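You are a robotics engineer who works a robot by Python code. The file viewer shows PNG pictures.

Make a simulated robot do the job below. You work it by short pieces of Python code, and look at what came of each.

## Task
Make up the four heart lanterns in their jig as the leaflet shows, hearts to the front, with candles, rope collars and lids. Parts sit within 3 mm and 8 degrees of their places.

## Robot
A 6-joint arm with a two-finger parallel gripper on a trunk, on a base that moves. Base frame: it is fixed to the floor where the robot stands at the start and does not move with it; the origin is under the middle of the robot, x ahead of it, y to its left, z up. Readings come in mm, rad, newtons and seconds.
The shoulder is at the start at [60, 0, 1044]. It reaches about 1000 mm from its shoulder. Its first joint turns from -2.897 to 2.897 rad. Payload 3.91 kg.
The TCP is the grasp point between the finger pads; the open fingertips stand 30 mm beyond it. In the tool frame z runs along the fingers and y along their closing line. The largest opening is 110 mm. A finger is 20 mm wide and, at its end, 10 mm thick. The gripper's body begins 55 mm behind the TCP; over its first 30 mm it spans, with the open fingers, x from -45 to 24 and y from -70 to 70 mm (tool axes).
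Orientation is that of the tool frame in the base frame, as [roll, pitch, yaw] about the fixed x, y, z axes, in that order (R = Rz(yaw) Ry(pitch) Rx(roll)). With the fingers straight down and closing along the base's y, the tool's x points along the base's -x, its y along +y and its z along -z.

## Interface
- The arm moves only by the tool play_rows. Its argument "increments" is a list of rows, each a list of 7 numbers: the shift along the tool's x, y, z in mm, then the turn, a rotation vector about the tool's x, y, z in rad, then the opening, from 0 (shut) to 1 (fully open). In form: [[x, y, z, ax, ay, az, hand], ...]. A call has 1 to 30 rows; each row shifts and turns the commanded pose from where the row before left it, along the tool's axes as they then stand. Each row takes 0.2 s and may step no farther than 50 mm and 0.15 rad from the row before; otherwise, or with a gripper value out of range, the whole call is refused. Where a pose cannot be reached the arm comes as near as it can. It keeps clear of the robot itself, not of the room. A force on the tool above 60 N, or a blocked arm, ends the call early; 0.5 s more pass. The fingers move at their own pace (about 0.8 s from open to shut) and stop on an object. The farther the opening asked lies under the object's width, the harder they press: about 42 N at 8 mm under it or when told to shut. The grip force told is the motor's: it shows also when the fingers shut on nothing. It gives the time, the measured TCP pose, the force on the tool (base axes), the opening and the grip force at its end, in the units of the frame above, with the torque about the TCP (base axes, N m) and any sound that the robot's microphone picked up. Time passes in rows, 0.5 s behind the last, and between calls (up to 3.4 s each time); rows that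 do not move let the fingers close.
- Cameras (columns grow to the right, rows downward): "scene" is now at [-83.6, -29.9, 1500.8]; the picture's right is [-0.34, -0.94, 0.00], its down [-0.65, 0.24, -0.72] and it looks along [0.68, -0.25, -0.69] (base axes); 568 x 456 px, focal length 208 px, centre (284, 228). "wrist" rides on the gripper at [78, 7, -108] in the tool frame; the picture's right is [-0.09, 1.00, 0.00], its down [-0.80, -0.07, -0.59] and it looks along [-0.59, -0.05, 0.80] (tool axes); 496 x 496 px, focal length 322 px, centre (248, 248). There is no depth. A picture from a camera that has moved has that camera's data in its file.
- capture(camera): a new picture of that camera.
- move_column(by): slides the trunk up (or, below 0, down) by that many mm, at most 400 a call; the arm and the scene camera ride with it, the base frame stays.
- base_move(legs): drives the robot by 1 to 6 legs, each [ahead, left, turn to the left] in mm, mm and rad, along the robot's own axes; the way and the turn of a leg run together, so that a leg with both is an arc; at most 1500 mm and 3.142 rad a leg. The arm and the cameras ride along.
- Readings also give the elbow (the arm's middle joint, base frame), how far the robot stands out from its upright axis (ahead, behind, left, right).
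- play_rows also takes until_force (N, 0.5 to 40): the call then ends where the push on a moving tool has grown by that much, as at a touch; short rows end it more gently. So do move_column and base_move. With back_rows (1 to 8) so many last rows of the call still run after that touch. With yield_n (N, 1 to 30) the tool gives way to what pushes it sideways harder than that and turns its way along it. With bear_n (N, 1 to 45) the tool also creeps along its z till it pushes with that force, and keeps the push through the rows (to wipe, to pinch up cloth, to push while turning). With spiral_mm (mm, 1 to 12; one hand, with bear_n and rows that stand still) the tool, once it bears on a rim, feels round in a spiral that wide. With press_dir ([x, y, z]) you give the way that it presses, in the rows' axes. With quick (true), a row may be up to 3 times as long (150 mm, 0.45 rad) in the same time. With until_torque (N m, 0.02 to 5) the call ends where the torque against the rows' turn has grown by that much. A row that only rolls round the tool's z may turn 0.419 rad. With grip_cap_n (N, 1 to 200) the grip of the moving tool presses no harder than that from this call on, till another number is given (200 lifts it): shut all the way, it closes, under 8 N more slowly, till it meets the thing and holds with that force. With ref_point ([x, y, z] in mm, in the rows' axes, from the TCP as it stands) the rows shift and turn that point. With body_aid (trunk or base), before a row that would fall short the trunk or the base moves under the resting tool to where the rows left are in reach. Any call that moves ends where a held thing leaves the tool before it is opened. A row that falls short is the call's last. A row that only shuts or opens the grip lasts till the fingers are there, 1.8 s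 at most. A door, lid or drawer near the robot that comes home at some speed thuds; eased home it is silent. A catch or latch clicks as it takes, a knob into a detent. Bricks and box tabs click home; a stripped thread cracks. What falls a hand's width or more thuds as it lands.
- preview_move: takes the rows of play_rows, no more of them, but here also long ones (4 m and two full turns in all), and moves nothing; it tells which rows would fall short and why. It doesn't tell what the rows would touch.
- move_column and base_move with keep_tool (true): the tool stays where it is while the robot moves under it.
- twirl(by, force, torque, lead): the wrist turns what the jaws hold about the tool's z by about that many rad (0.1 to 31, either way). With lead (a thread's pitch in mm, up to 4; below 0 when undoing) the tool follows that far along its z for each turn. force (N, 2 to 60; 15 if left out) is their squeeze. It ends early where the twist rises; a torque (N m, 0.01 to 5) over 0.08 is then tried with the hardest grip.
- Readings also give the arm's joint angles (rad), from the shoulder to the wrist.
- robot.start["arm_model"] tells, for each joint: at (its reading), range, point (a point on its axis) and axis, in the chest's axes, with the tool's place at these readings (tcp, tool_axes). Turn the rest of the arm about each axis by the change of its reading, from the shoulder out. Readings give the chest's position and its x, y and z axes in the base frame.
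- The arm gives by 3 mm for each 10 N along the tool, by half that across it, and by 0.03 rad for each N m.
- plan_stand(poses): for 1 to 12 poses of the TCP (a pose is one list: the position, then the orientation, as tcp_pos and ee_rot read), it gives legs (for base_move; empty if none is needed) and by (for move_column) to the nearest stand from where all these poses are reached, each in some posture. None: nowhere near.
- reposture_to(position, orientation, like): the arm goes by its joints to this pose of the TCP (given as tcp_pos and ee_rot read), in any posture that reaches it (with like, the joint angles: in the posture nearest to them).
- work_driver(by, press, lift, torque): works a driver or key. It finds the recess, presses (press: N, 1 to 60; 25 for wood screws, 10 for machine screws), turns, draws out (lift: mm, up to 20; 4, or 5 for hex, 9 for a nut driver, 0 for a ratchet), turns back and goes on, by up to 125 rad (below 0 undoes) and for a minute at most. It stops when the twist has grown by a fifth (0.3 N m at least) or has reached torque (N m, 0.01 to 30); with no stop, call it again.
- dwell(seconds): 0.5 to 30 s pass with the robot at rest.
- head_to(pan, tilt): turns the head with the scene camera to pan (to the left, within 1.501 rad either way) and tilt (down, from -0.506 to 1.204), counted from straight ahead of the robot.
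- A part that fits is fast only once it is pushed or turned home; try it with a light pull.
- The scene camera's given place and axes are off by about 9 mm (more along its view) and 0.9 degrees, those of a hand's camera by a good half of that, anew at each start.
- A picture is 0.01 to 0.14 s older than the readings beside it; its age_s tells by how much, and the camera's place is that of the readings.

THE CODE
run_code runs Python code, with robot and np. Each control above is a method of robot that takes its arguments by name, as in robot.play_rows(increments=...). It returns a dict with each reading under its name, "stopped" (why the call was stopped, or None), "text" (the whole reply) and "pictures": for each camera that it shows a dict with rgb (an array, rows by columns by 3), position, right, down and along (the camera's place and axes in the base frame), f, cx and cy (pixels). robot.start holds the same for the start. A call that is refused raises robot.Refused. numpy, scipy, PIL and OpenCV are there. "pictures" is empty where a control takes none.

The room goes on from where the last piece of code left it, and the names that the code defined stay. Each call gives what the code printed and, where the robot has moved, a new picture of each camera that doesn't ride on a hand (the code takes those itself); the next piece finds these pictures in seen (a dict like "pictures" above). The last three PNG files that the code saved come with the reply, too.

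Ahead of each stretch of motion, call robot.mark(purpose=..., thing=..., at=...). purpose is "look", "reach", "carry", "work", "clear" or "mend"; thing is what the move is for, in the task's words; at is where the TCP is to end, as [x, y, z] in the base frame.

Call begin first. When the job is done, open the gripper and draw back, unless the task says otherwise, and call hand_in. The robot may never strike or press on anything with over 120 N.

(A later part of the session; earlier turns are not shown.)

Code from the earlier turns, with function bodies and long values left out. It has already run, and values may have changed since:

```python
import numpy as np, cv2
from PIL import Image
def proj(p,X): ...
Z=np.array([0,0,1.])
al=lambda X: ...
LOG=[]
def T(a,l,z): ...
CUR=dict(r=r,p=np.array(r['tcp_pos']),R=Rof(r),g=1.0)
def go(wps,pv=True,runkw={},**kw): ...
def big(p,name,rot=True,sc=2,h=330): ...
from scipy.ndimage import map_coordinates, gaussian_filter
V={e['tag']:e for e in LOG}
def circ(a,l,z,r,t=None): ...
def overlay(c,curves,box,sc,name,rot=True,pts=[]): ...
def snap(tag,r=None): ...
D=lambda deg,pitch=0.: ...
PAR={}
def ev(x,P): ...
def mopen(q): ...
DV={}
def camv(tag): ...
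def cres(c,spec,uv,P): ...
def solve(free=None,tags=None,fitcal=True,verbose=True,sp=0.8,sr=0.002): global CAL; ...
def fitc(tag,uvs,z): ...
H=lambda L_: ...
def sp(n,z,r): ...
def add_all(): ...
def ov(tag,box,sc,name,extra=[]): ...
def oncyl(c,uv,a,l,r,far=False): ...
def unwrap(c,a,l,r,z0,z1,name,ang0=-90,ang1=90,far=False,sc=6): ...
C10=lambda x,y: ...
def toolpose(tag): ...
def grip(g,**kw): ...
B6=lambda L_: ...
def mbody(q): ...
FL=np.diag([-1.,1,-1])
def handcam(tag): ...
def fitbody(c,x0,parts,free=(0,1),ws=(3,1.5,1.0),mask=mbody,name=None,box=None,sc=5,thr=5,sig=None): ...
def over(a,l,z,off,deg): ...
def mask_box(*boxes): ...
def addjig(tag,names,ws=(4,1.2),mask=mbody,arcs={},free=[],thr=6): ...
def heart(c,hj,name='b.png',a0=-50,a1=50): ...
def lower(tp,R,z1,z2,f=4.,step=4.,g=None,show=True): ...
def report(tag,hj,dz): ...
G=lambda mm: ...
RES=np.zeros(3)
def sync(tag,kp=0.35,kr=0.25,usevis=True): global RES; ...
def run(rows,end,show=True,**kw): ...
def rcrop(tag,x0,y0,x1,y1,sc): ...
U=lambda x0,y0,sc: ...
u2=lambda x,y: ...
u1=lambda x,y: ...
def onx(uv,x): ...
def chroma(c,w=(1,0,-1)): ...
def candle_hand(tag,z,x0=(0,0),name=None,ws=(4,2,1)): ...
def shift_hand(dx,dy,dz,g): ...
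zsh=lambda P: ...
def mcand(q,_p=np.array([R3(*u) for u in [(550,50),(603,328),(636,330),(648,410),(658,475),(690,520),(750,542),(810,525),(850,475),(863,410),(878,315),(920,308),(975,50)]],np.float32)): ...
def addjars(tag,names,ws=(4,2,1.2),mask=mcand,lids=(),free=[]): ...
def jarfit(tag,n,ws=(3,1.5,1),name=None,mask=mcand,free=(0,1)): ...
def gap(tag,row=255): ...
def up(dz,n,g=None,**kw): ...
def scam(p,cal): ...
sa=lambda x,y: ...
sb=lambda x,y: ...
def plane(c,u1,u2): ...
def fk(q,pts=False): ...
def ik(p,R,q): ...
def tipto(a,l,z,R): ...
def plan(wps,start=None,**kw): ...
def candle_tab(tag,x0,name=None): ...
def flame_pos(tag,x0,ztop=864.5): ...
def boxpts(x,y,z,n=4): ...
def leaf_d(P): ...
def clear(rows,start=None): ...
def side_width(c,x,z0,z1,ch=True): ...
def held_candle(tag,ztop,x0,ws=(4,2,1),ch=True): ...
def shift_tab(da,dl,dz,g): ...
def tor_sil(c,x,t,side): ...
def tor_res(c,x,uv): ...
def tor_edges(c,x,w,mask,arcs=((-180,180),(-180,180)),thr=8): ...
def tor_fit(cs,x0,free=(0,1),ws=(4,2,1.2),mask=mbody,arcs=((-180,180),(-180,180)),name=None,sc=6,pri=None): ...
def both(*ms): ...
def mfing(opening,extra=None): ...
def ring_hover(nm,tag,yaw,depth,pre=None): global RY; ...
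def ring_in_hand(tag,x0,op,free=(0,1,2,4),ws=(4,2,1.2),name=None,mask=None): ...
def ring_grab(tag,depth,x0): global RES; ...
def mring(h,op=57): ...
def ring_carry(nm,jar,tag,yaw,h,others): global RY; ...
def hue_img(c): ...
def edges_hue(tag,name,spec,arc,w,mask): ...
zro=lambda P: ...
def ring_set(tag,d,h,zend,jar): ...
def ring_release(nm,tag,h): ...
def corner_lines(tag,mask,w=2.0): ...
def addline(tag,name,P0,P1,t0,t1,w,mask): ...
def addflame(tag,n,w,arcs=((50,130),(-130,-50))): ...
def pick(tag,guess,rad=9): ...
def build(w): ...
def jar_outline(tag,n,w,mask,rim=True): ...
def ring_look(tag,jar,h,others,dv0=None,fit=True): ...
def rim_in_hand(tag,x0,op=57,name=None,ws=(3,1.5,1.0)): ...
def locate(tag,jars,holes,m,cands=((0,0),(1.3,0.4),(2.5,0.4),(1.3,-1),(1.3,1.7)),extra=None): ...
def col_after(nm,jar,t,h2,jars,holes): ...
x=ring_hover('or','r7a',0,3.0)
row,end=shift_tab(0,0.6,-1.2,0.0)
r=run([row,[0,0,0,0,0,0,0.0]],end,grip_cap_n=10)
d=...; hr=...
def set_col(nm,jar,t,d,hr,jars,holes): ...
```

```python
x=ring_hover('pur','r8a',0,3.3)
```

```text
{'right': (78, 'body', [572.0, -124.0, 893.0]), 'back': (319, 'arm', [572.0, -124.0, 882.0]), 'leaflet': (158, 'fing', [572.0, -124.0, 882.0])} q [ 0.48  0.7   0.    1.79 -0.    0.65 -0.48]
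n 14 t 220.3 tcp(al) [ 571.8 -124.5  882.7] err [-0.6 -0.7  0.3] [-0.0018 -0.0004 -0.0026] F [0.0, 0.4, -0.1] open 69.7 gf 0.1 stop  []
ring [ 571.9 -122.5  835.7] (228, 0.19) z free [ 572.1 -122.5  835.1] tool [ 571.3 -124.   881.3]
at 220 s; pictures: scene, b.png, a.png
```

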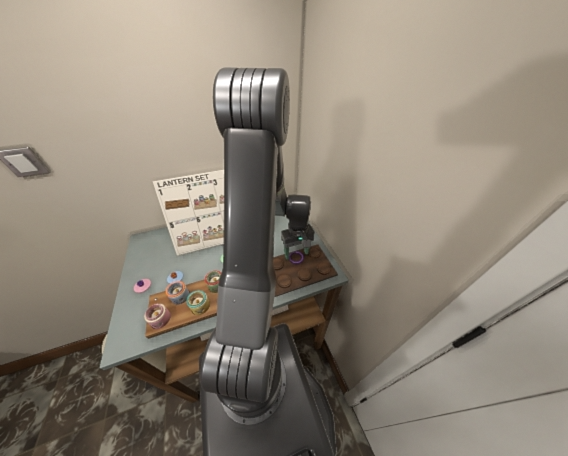

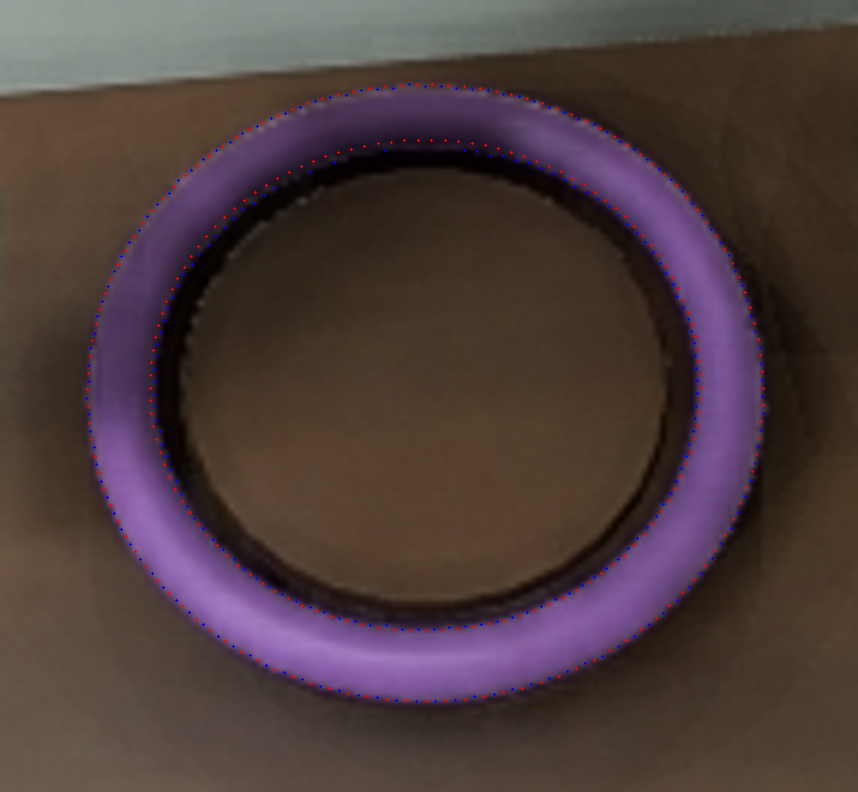

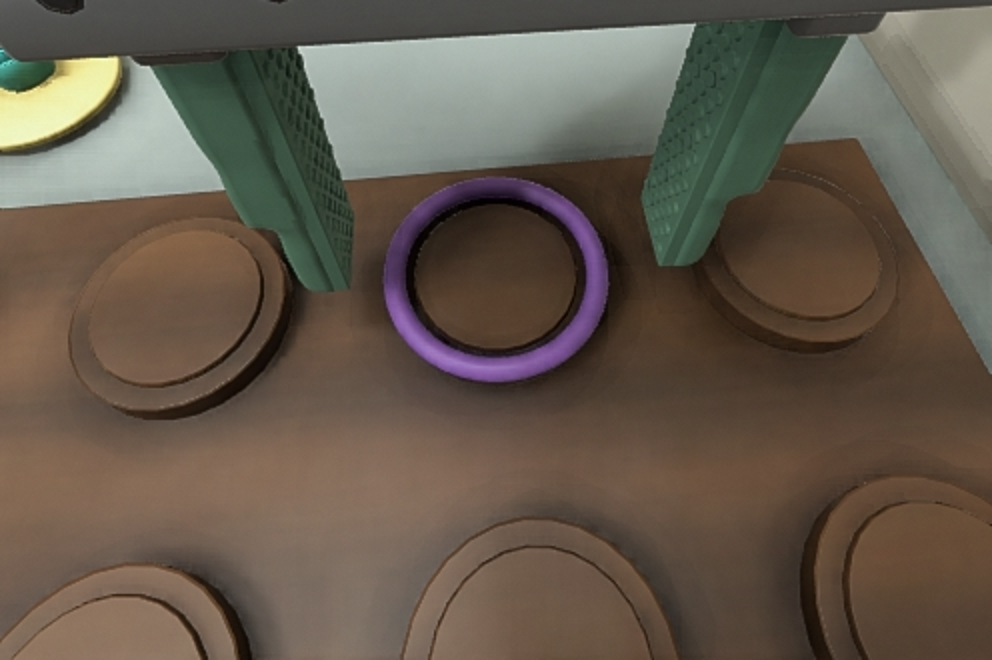

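```python
hr=ring_grab('r8a',3.5,x)
if CUR['g']==0: hr,d=ring_carry('purple','Jp','r8b',0,hr,['Jb','Jy','Jg'])
```

```text
ring in hand [  0.952   1.62  -46.407  26.      2.757] (240, 0.16)
sync [-0.9 -0.4 -0.4] [-0.0019  0.0013 -0.0014]
n 3 t 221.2 tcp(al) [ 573.7 -122.9  862.1] err [ 1.  -0.3 -0.1] [ 0.0009  0.0008 -0.0026] F [0.0, 0.9, 1.0] open 69.7 gf 0.0 stop  []
 ring in hand [  0.561   0.12  -26.074  26.      2.775] (240, 0.17)
n 1 t 222.8 tcp(al) [ 573.6 -123.3  862.4] err [ 1.  -0.6  0.2] [ 0.0024 -0.004  -0.0016] F [0.3, -0.1, 0.1] open 56.5 gf 8.2 stop  []
 ring in hand [  0.755  -0.111 -26.171  26.      2.772] (205, 0.19)
sync [ 0.6 -0.5 -0.3] [ 0.0025 -0.0029 -0.0017]
{'right': (79, 'body', [573.0, -123.0, 878.0]), 'back': (318, 'arm', [573.0, -123.0, 878.0]), 'leaflet': (156, 'fing', [573.0, -123.0, 878.0])} q [-0.94  0.47  0.    1.98 -0.    0.69  0.94]
n 16 t 227.2 tcp(al) [486.3 366.2 935.5] err [1.  0.3 0.6] [ 0.0015 -0.0037 -0.0016] F [-0.2, -0.6, 0.2] open 56.5 gf 8.7 stop  []
 ring in hand [ 7.5800e-01 -1.2000e-02 -2.6033e+01  2.6000e+01  2.7720e+00  6.0000e-03
  7.0000e-03] (190, 0.26)
[(162, [-0.3, -0.2, -0.0]), (169, [-0.2, -0.2, -0.0]), (108, [-0.9, 0.7, 0.9]), (165, [-0.3, -0.2, -0.0]), (165, [-0.3, -0.2, -0.0]), (85, [2.1, 1.0, -2.2]), (107, [-1.0, 0.7, 0.7]), (173, [-0.4, -0.3, -0.0]), (165, [-0.4, -0.3, -0.0])]
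 DV [-0.3322 -0.2409 -0.0325  0.0012  0.0012  0.0006]
 ring [487.2 367.4 908.3] jar [485.8 365.8] (81, 0.17) was [486.  365.8] tilt [0.2 2.1]
 shift [-1.27 -1.64]
at 227 s; pictures: scene, b.png, a.png
```

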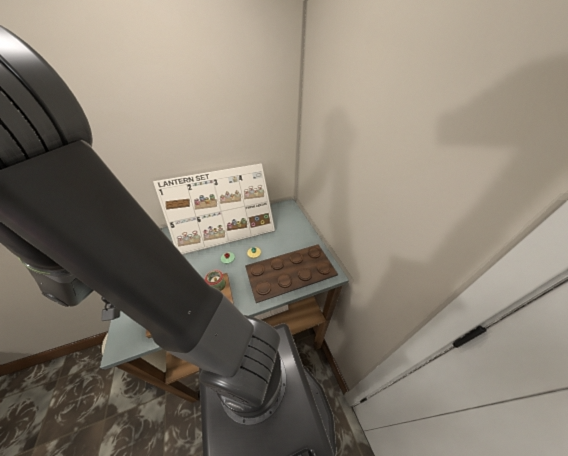

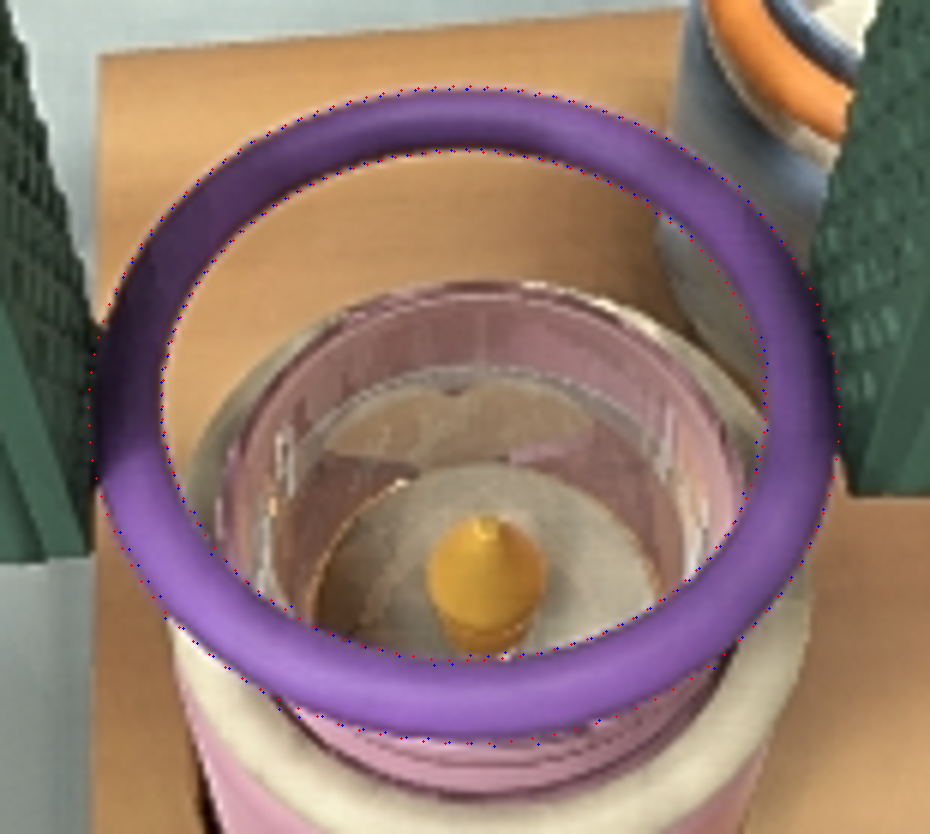

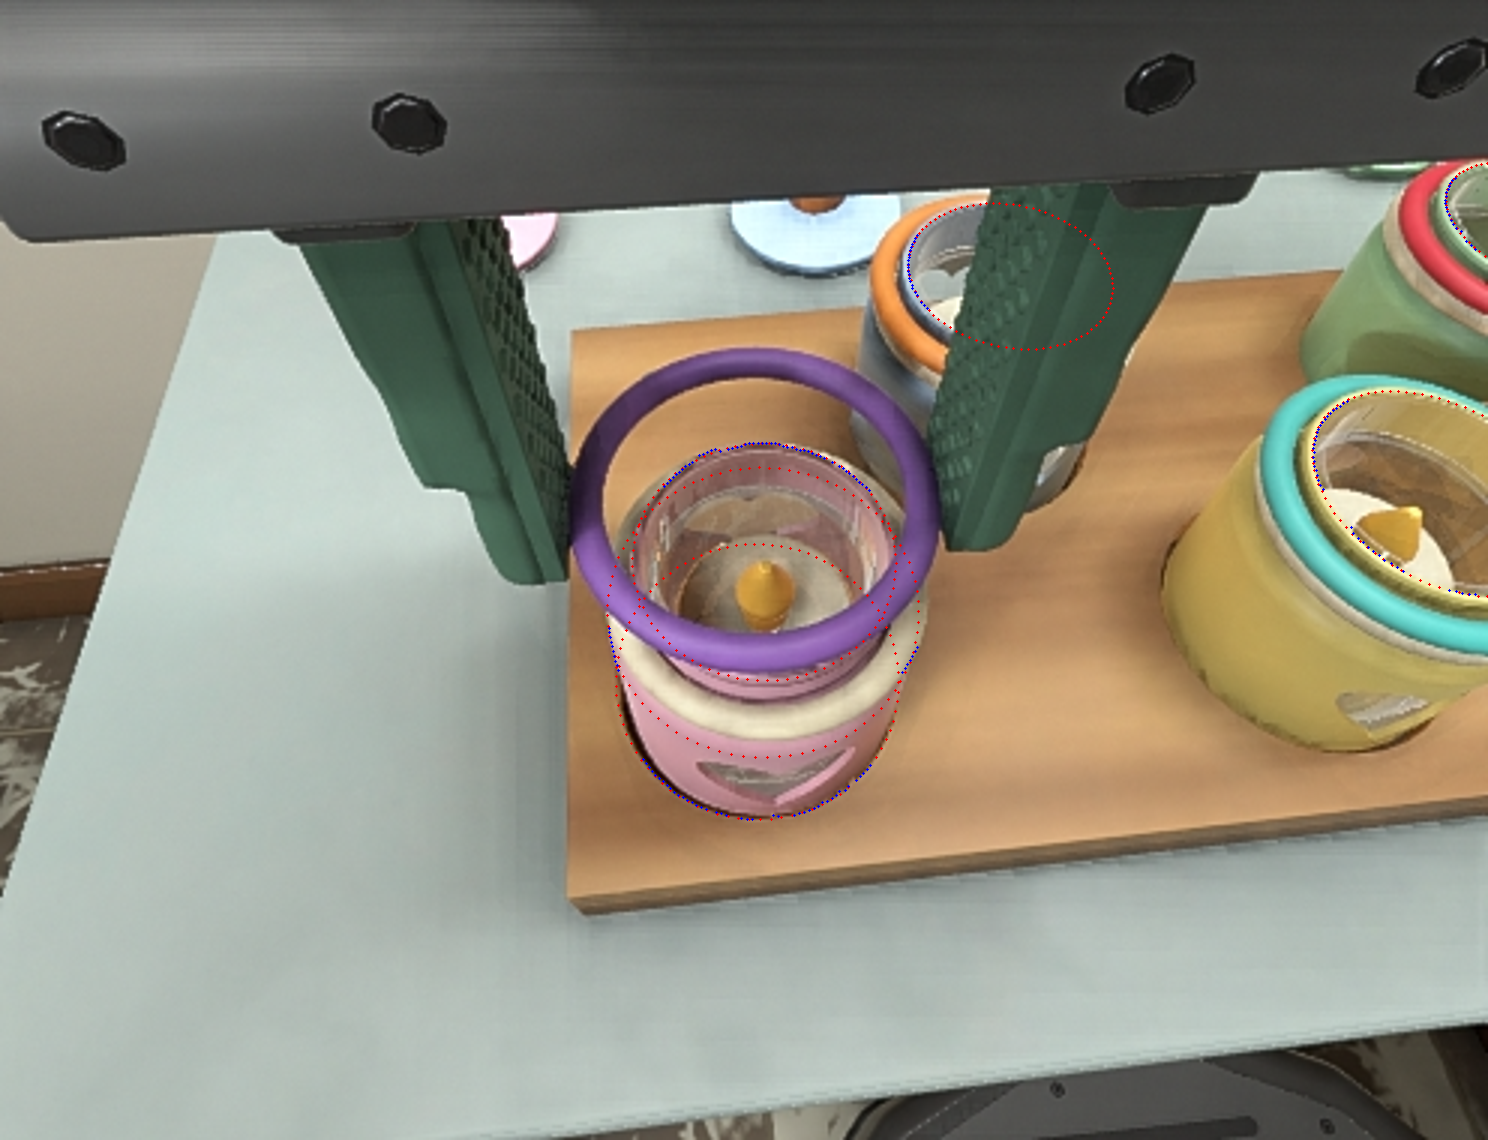

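```python
h2,z=set_col('purple','Jp','r8',d+[0.6,0.1],hr,['Jp','Jb','Jy','Jg'],['Jp','Jy'])
```

```text
sync [ 1.2  1.5 -0.5] [ 0.002  -0.0009 -0.0006]
n 9 t 229.2 tcp(al) [484.6 365.3 915.4] err [-0.8  0.  11.4] [ 0.0024 -0.004  -0.0006] F [0.6, 0.0, 1.1] open 56.5 gf 8.6 stop stopped in row 8: the force on the tool changed by as much as was asked; the commanded pos []
 ring in hand [ 1.0100e+00 -1.6000e-01 -2.6406e+01  2.6000e+01  2.7720e+00 -2.0000e-03
  4.0000e-03] (185, 0.23)
 ring z 889.8
[(128, [1.4, 0.0, -1.7]), (133, [1.3, 0.0, -1.6]), (133, [1.3, 0.0, -1.7]), (90, [-1.6, 0.4, 0.1]), (96, [-0.9, -0.1, 3.3]), (84, [0.6, 2.3, -0.4])]
DV [ 1.3477e+00  1.0400e-02 -1.6748e+00 -1.6000e-03  2.2000e-03  2.6000e-03]
 ring [486.1 365.4 888.8] off [ 0.1 -0.4]
n 1 t 229.9 tcp(al) [484.4 365.2 914.9] err [-0.9 -0.1 -0.5] [-0.0004  0.0001 -0.0016] F [0.2, -0.3, -0.7] open 69.5 gf 0.0 stop  []
 after release [  1.46   0.21 -30.5   26.     2.77] (101, 0.17)
sync [-1.3 -0.   0.3] [ 0.0003 -0.0009 -0.0015]
[(167, [1.3, -0.0, -1.5]), (168, [1.4, -0.0, -1.5]), (169, [1.4, 0.0, -1.5]), (164, [1.3, -0.1, -1.5]), (159, [1.3, -0.0, -1.5]), (105, [1.1, 0.5, -0.7])]
DV [ 1.3773e+00  1.1000e-03 -1.5604e+00 -1.4000e-03  4.0000e-04  2.5000e-03]
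 released: ring [486.4 365.6 884.6] off [ 0.4 -0.2] tilt [-0.002  0.003] (155, 0.12)
at 230 s; pictures: scene, b.png, c.png, a.png
```

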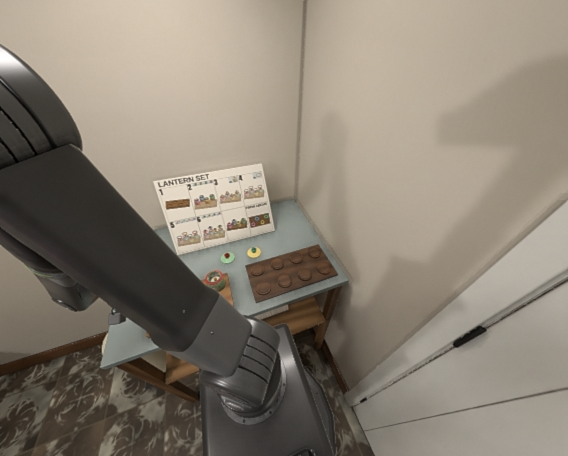

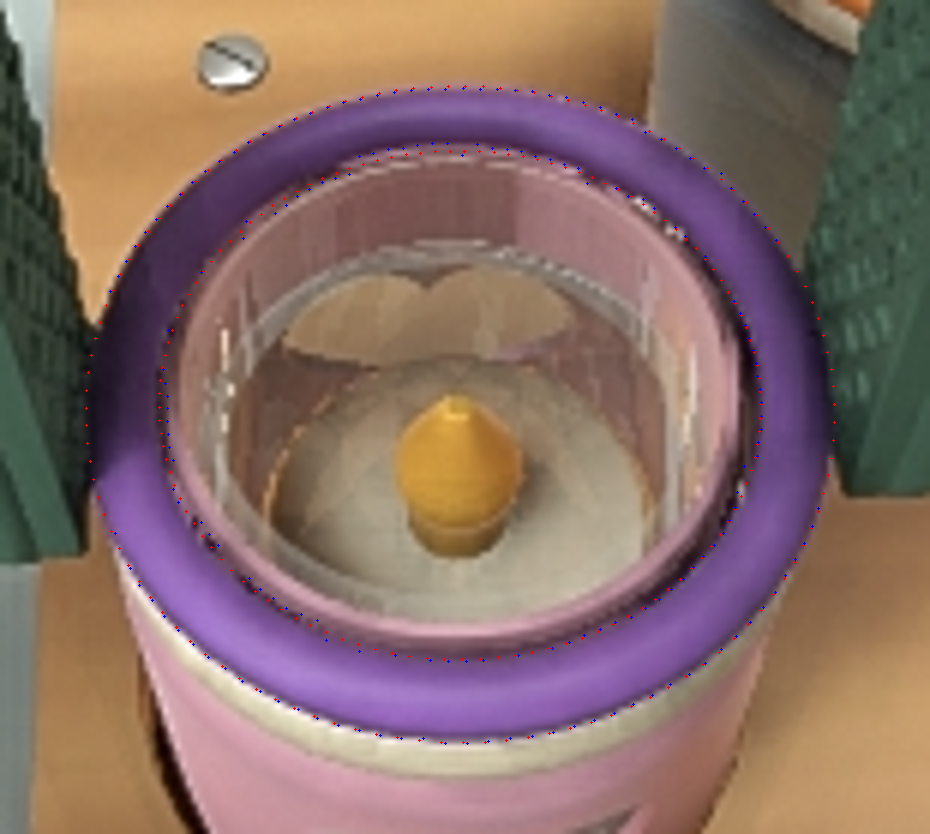

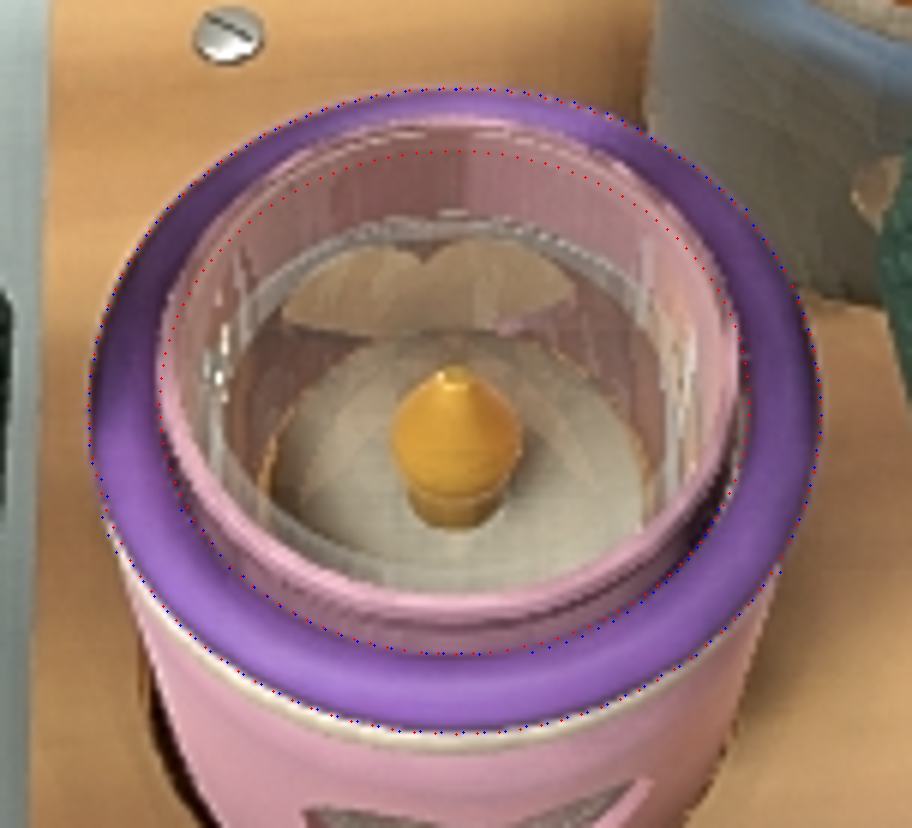

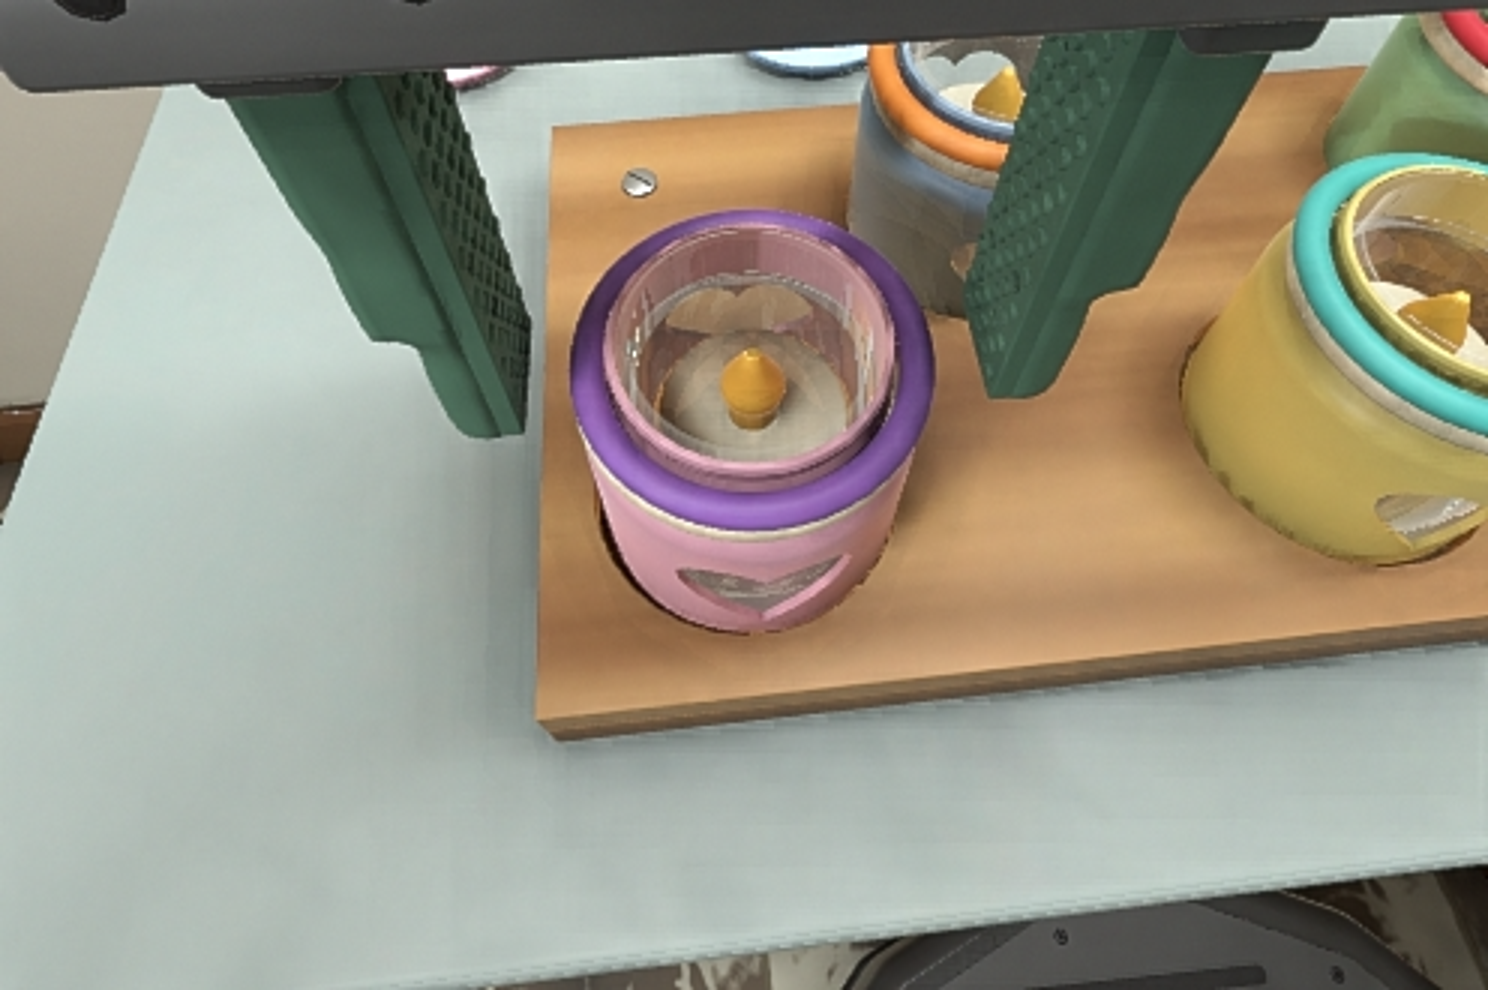

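```python
print({k:round(float(v),2) for k,v in PAR.items() if k in('zl','rl','zr2','ri','zj','rh','lp_a','lp_l','lb_a','lb_l','lg_a','lg_l','ly_a','ly_l')})
def lidcrop(tag,n,sc=8,m=12):
    c=camv(tag); q=proj(c,np.concatenate([circ(PAR[n+'_a'],PAR[n+'_l'],z,28) for z in (818,826)]+[circ(PAR[n+'_a'],PAR[n+'_l'],846,12)]))
    x0,y0=np.maximum(0,q.min(0)-m).astype(int); x1,y1=np.minimum(496,q.max(0)+m).astype(int)
    return Image.fromarray(c['rgb'][y0:y1,x0:x1]).resize(((x1-x0)*sc,(y1-y0)*sc),Image.BICUBIC).rotate(180)
ims=[lidcrop('r4b2','lg',7),lidcrop('r7c','lb',7),lidcrop('r7b','lp',7)]
W=sum(i.width for i in ims); H=max(i.height for i in ims); o=Image.new('RGB',(W,H)); x_=0
for i in ims: o.paste(i,(x_,0)); x_+=i.width
o.save('a.png')
```

```text
{'zj': 838.29, 'rh': 29.82, 'zl': 824.32, 'rl': 27.52, 'lp_a': 647.06, 'lp_l': 444.4, 'lb_a': 643.9, 'lb_l': 333.29, 'lg_a': 672.17, 'lg_l': 136.52, 'zr2': 890.72, 'ri': 20.97, 'ly_a': 663.66, 'ly_l': 30.77}
at 230 s; pictures: none, as the robot has not moved
```

View /tmp/a.png

```text
The path /tmp/a.png does not exist. Please provide a valid path.
```

```python
import os; print(os.getcwd(), o.size, [i.size for i in ims])
o.save('lids.png')
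```

```text
/workdir/runs/start0 (2142, 686) [(791, 686), (665, 616), (686, 588)]
at 230 s; pictures: none, as the robot has not moved
```

```python
for i,n in zip(ims,'abc'): i.save(n+'.png')
```

```text
at 230 s; pictures: a.png, b.png, c.png
```

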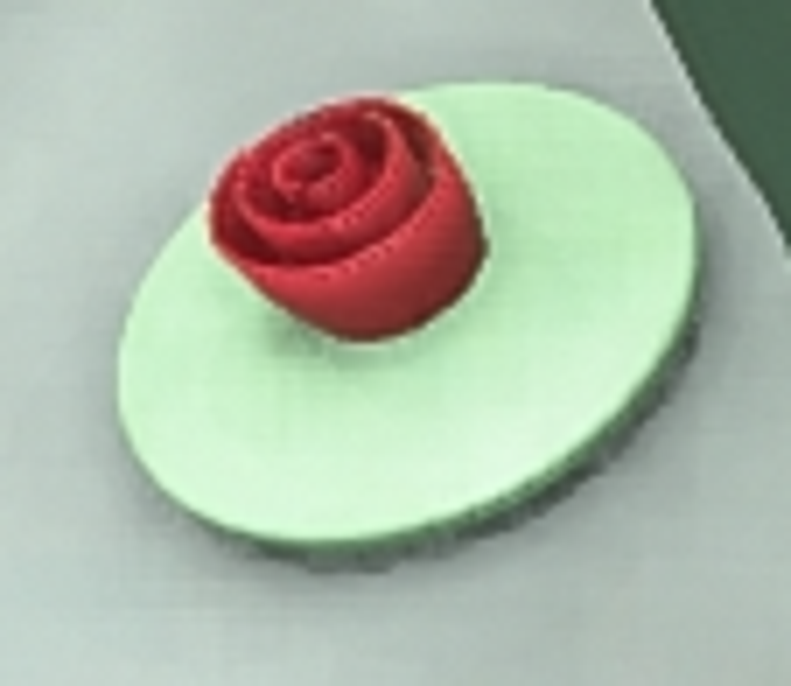

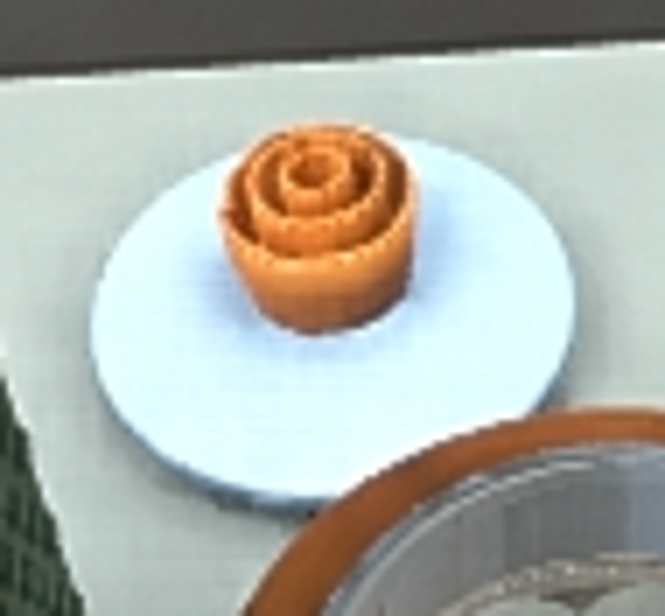

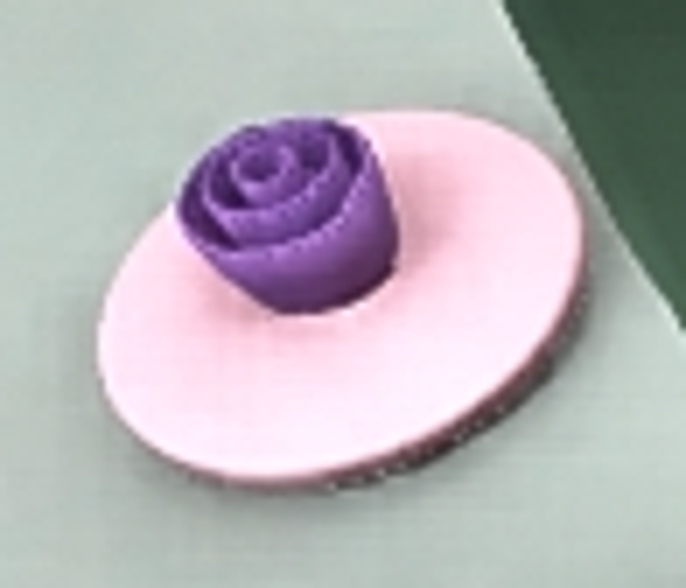

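```python
def rose_mask(rgb,n):
    hsv=cv2.cvtColor(rgb,cv2.COLOR_RGB2HSV).astype(float); H,S=hsv[...,0]*2,hsv[...,1]/255
    if n=='lg': return (((H<25)|(H>330))&(S>0.4))
    if n=='lb': return ((H>5)&(H<45)&(S>0.35))
    if n=='lp': return ((H>255)&(H<305)&(S>0.3))
    if n=='ly': return ((H>140)&(H<200)&(S>0.4))
def hull(n,tags):
    g=np.arange(-15,15.1,0.5); out=[]
    for z in np.arange(826,850,1.5):
        X=np.stack(np.meshgrid(PAR[n+'_a']+g,PAR[n+'_l']+g,[z],indexing='ij'),-1).reshape(-1,3); ok=np.ones(len(X),bool)
        for t in tags:
            c=camv(t); m=cv2.morphologyEx(rose_mask(c['rgb'],n).astype(np.uint8),cv2.MORPH_CLOSE,np.ones((3,3))).astype(np.float32); q=proj(c,X)-0.5
            ok&=map_coordinates(m,[q[:,1],q[:,0]],order=1)>0.5
        P=X[ok,:2]-[PAR[n+'_a'],PAR[n+'_l']]
        print(n,z,(P.min(0),P.max(0)) if len(P) else None)
vis=[]
for e in LOG:
    t=e['tag']; c=camv(t)
    for n in ('lg','lb','lp','ly'):
        q=proj(c,np.array([[PAR[n+'_a'],PAR[n+'_l'],836.]]))[0]
        if 25<q[0]<470 and 25<q[1]<470 and not mbody(q+[0,22]):
            m=rose_mask(c['rgb'],n)[int(q[1])-5:int(q[1])+6,int(q[0])-5:int(q[0])+6].mean()
            if m>0.9: v=c['position']-[PAR[n+'_a'],PAR[n+'_l'],836.]; vis.append((n,t,t in DV,int(np.degrees(np.arctan2(v[1],v[0]))),int(np.degrees(np.arcsin(v[2]/np.linalg.norm(v)))),int(np.linalg.norm(v))))
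for v in sorted(vis): print(v,end=' ')
print(); hull('lg',['r4b','r5b','r7b'])
```

```text
('lb', 'c4d', True, -137, 45, 323) ('lb', 'p2', False, -110, 42, 196) ('lb', 'p3', False, -111, 43, 196) ('lb', 'r2b', True, -174, 49, 262) ('lb', 'r7b', True, -174, 48, 266) ('lb', 'w1', True, 145, 64, 447) ('lg', 'c1d', True, 139, 40, 352) ('lg', 'c2d', True, 141, 29, 431) ('lg', 'c4d', True, 167, 48, 305) ('lg', 'p2', False, 142, 52, 167) ('lg', 'p3', False, 141, 52, 168) ('lg', 'r4b', True, 132, 48, 267) ('lg', 'r4b2', False, 134, 44, 246) ('lg', 'r4c', False, 134, 44, 246) ('lg', 'r5b', True, 132, 48, 267) ('lg', 'r5b2', False, 134, 45, 254) ('lg', 'r5c', False, 134, 45, 253) ('lg', 'w1', True, 121, 48, 540) ('lp', 'c1d', True, -142, 45, 321) ('lp', 'c2d', True, -165, 37, 347) ('lp', 'g1', True, -92, 65, 255) ('lp', 'r2b', True, -143, 42, 293) ('lp', 'r7b', True, -144, 42, 296) ('lp', 'w1', True, -179, 67, 434) ('ly', 'c4d', True, 141, 43, 332) ('ly', 'c4e', True, 141, 38, 305) ('ly', 'c4f', True, 141, 38, 307) ('ly', 'c4g', True, 141, 38, 308) ('ly', 'y1', False, -137, 46, 312) ('ly', 'y2', False, -125, 45, 186) ('ly', 'y3', False, -125, 45, 186) 
lg 826.0 (array([ -4., -15.]), array([15. ,  5.5]))
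lg 827.5 (array([ -5.5, -15. ]), array([15. ,  6.5]))
lg 829.0 (array([ -7., -15.]), array([15. ,  7.5]))
lg 830.5 (array([ -8.5, -15. ]), array([15.,  8.]))
lg 832.0 (array([-10., -15.]), array([15.,  9.]))
lg 833.5 (array([-10.5, -15. ]), array([15., 10.]))
lg 835.0 (array([-11.5, -15. ]), array([14.5, 11. ]))
lg 836.5 (array([-12.5, -14.5]), array([13.5, 12. ]))
lg 838.0 (array([-13., -13.]), array([12.5, 12.5]))
lg 839.5 (array([-14., -12.]), array([11.5, 13.5]))
lg 841.0 (array([-14.5, -10.5]), array([10.5, 14.5]))
lg 842.5 (array([-15.,  -9.]), array([ 9.5, 15. ]))
lg 844.0 (array([-15.,  -8.]), array([ 8., 15.]))
lg 845.5 (array([-15. ,  -6.5]), array([ 6.5, 15. ]))
lg 847.0 (array([-15.,  -5.]), array([ 5., 15.]))
lg 848.5 (array([-15. ,  -3.5]), array([ 3., 15.]))
at 230 s; pictures: none, as the robot has not moved
```

```python
for (t,n),nm in zip((('p2','lg'),('p2','lb'),('r4b','lg')),'abc'):
    c=camv(t)
    f=fitbody(c,(PAR[n+'_a'],PAR[n+'_l'],PAR['zl']),[(0,27.5,(60,140)),(0,27.5,(-140,-60))],free=(0,1),ws=(4,2,1.2)); a_,l_=f[0][:2]; print(t,n,f)
    cv=[circ(a_,l_,z,r) for z,r in ((824.3,27.5),(829,9),(840,11),(843.5,3))]
    q=proj(c,np.concatenate(cv)); x0,y0=np.maximum(0,q.min(0)-10).astype(int); x1,y1=np.minimum(496,q.max(0)+10).astype(int)
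    overlay(c,cv,(x0,y0,x1,y1),7,nm+'.png')
```

```text
p2 lg (array([672.74405017, 135.79139922, 824.3237087 ,   0.        ]), 65, 0.14)
p2 lb (array([644.49404326, 332.42211092, 824.3237087 ,   0.        ]), 46, 0.08)
r4b lg (array([671.91216501, 135.70629307, 824.3237087 ,   0.        ]), 68, 0.09)
at 230 s; pictures: a.png, b.png, c.png
```

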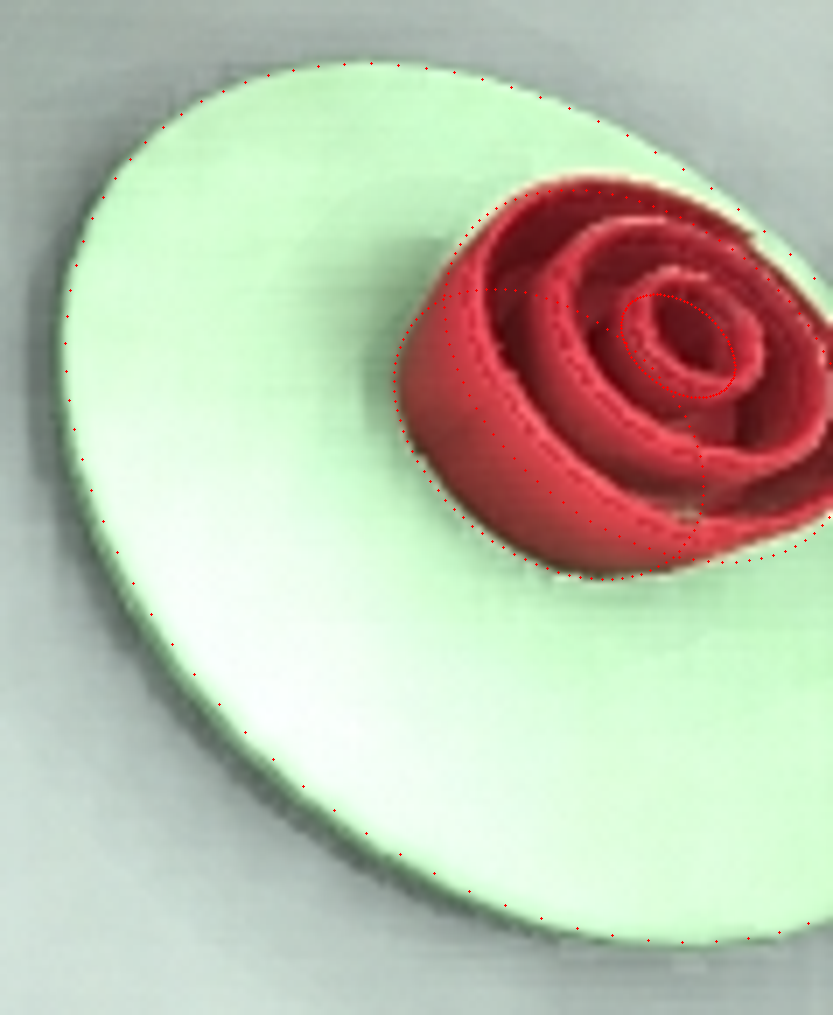

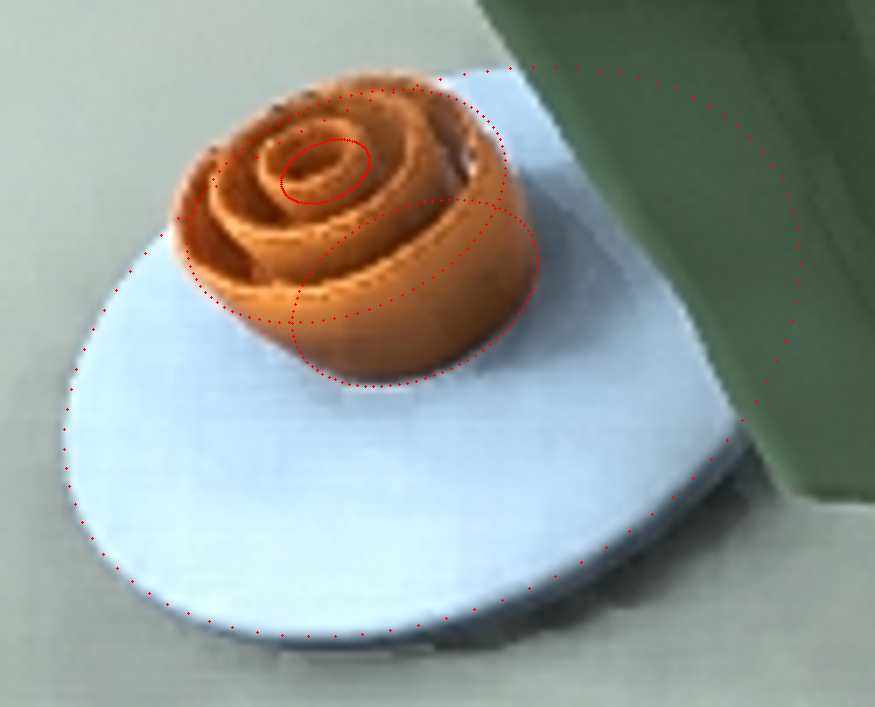

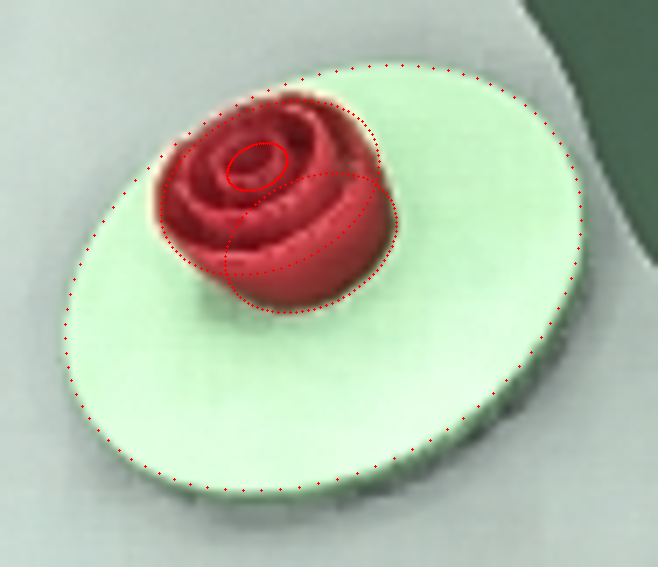

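```python
LN=dict(lp='pink',lb='blue',lg='green',ly='yellow'); ZG=861.0
def lid_fit(c,x0,op,free=(0,1,2),ws=(4,2,1.2),name=None,arcs=((-180,180),)):
    return fitbody(c,x0,[(0,27.5,a_) for a_ in arcs],free=free,ws=ws,mask=mfing(op),name=name,sc=6)
def lid_hover(n,tag,zt=955,gfirst=None):
    global RY
    RY=D(0); tp=T(PAR[n+'_a'],PAR[n+'_l'],ZG)
    robot.mark(purpose='reach',thing=LN[n]+' lid',at=list(map(float,tp)))
    wps=[(CUR['p']*[1,1,0]+zt*Z,None,gfirst),(tp*[1,1,0]+(zt-10)*Z,RY,G(40)),(tp+24*Z,None,None)]
    rows,end=plan(wps,rad=28,v1=4); b=clear(rows); t=robot.preview_move(increments=rows)['text']; assert t=='every row is in reach',t; assert b['leaflet'][0]>20
    r=run(rows,end); p=snap(tag)
    f=lid_fit(camv(tag),(PAR[n+'_a'],PAR[n+'_l'],PAR['zl']),40,free=(0,1),ws=(7,4,2,1.2),name='b.png'); print('lid',f[0][:3].round(1),f[1:],'z free',lid_fit(camv(tag),f[0],40,ws=(1.2,))[0][:3].round(1),'tool',al(toolpose(tag)[0]))
    big(p,'a.png',sc=3); return f[0]
x=lid_hover('lp','l1a',zt=950)
```

```text
{'right': (510, 'arm', [505.0, 375.0, 948.0]), 'back': (265, 'arm', [647.0, 444.0, 885.0]), 'leaflet': (120, 'body', [647.0, 444.0, 885.0])} q [-0.78  0.83  0.    1.48 -0.    0.83  0.78]
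n 8 t 232.2 tcp(al) [648.7 444.8 884.4] err [ 1.6  0.4 -0.6] [ 0.0037 -0.0002  0.0004] F [1.1, -0.4, -0.7] open 42.7 gf 0.1 stop  []
lid [646.9 443.7 824.3] (211, 0.34) z free [646.4 443.8 826.2] tool [648.6 443.9 886.9]
at 232 s; pictures: scene, b.png, a.png
```

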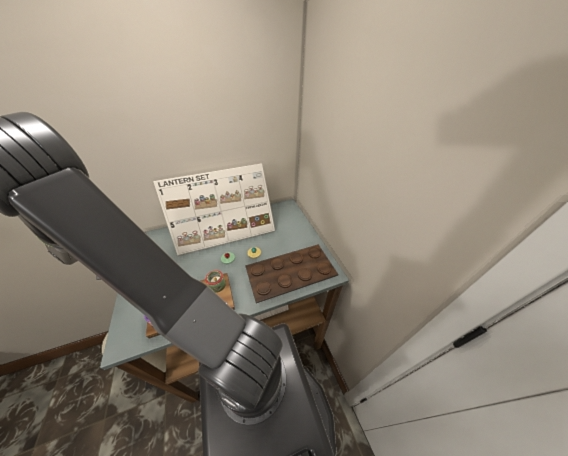

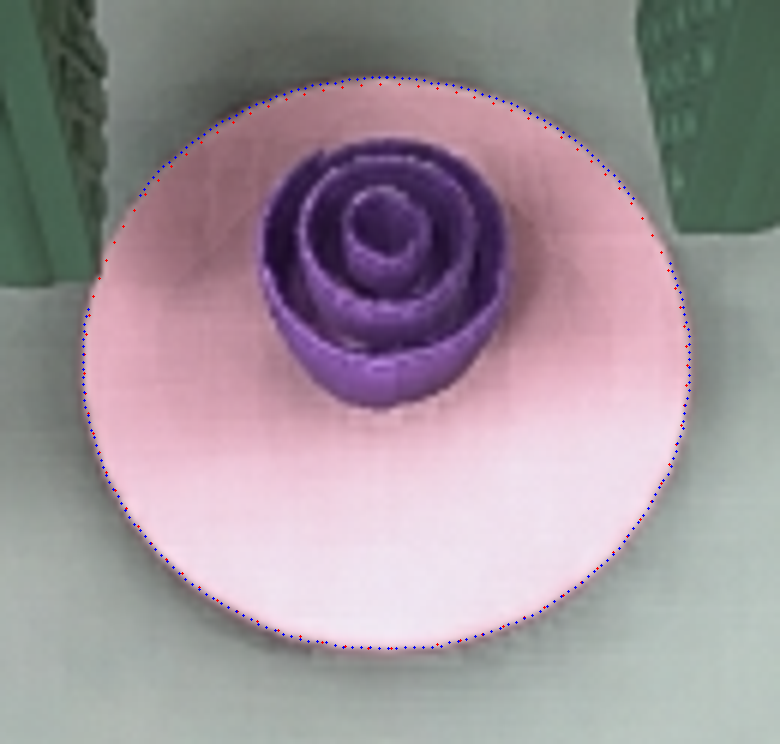

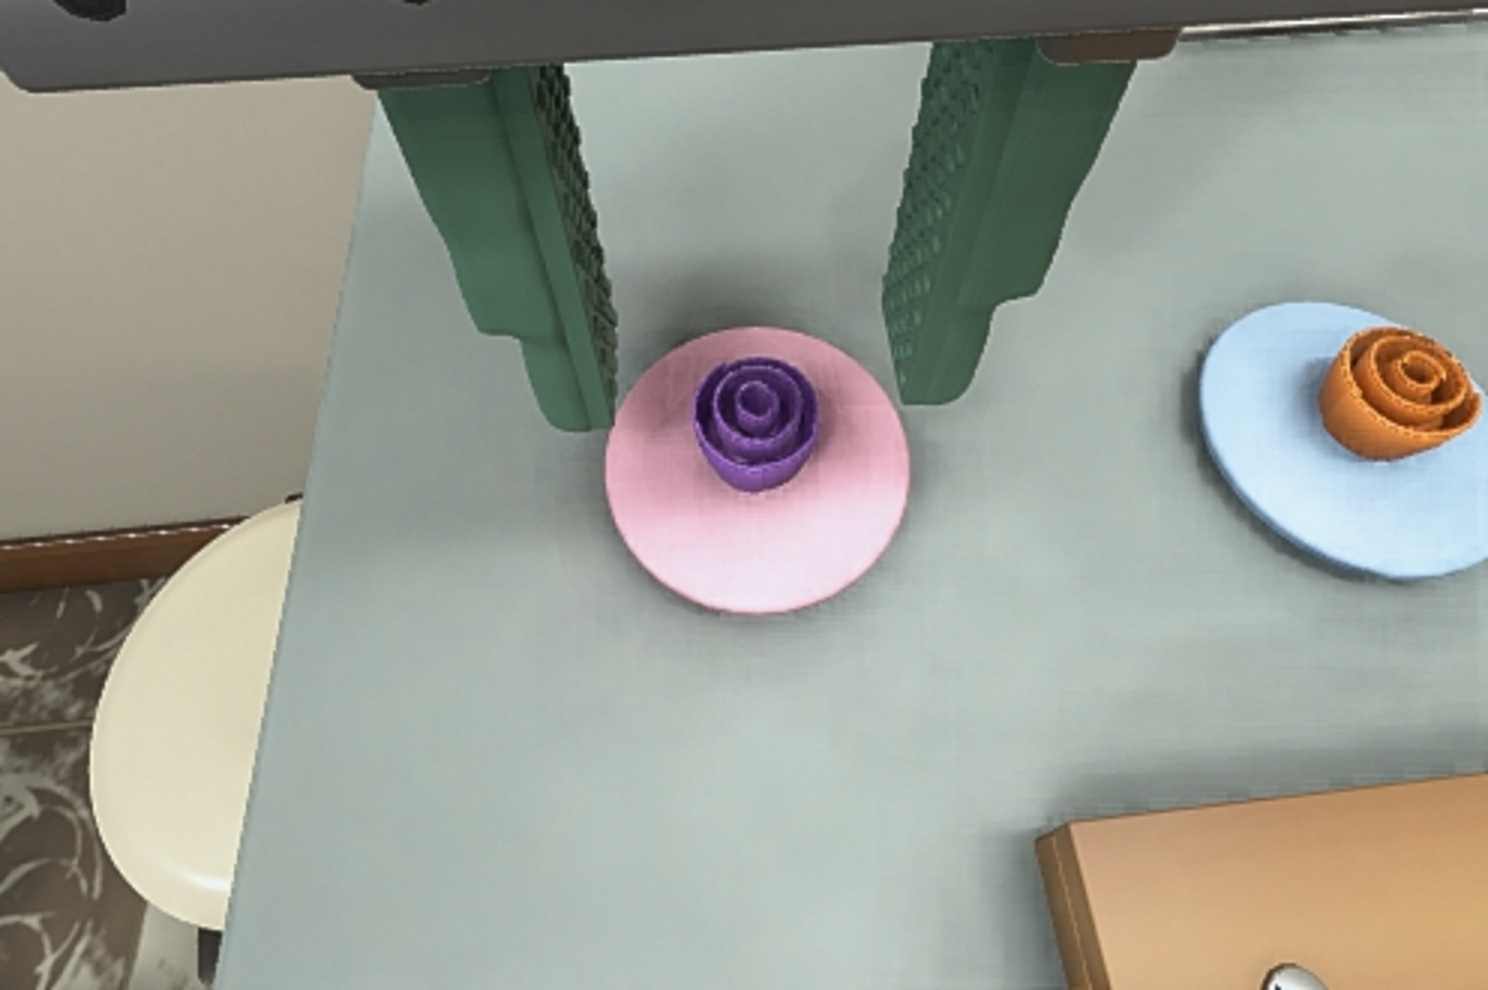

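```python
def lid_in_hand(tag,x0,op,name=None,ws=(4,2,1.2),arcs=((-180,180),)):
    f=lid_fit(handcam(tag),list(x0)[:3],op,ws=ws,name=name,arcs=arcs); print(' lid in hand',f[0][:3].round(2),f[1:]); return f[0][:3]
def lid_grab(tag,x0):
    tp_,R_=toolpose(tag); h0=FL@(R_.T@(T(*x0[:3])-tp_))
    h=lid_in_hand(tag,h0,42)
    sync(tag,0.5,0.3)
    rel=R_@FL@h[:3]; dz=ZG-PAR['zl']
    tp=CUR['p']+0.4*RES*[1,1,0]+rel+dz*Z; tp[2]=0.5*(tp[2]+0.4*RES[2])+0.5*ZG
    r=go([((CUR['p']*[0,0,1]+tp*[1,1,0]+tp)/[2,2,2],RY,None),(tp,None,None)],rad=5,vmax=10,v0=6,v1=3)
    snap(tag+'2'); h=lid_in_hand(tag+'2',(0,0,-dz),40,name='b.png')
    if abs(h[0])<3 and abs(h[1])<2.5 and -39.8<h[2]<-34:
        r=grip(0.0,grip_cap_n=15); snap(tag+'3')
        h=lid_in_hand(tag+'3',(h[0],0,h[2]),r['opening']+1,name='b.png'); big(V[tag+'3']['p'],'a.png',sc=3)
    else: print('NOT GRIPPED'); big(V[tag+'2']['p'],'a.png',sc=3)
    return h
hl=lid_grab('l1a',x)
```

```text
lid in hand [ -2.26  -0.4  -60.76] (217, 0.1)
sync [ 1.6 -0.1  0.7] [ 0.0038 -0.0011  0.0003]
n 3 t 233.8 tcp(al) [645.9 445.5 862.8] err [-0.1  1.3  1.6] [ 0.0009  0.0008 -0.0016] F [-0.5, -0.3, -0.2] open 39.4 gf 0.1 stop  []
 lid in hand [  0.54  -0.89 -37.42] (177, 0.13)
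n 1 t 236.0 tcp(al) [646.1 445.4 862.7] err [0.2 1.1 1.5] [-0.0012  0.0015  0.0014] F [-0.1, -0.3, -0.5] open 19.2 gf 11.9 stop  []
 lid in hand [  0.71   0.24 -37.73] (184, 0.15)
at 236 s; pictures: scene, b.png, a.png
```

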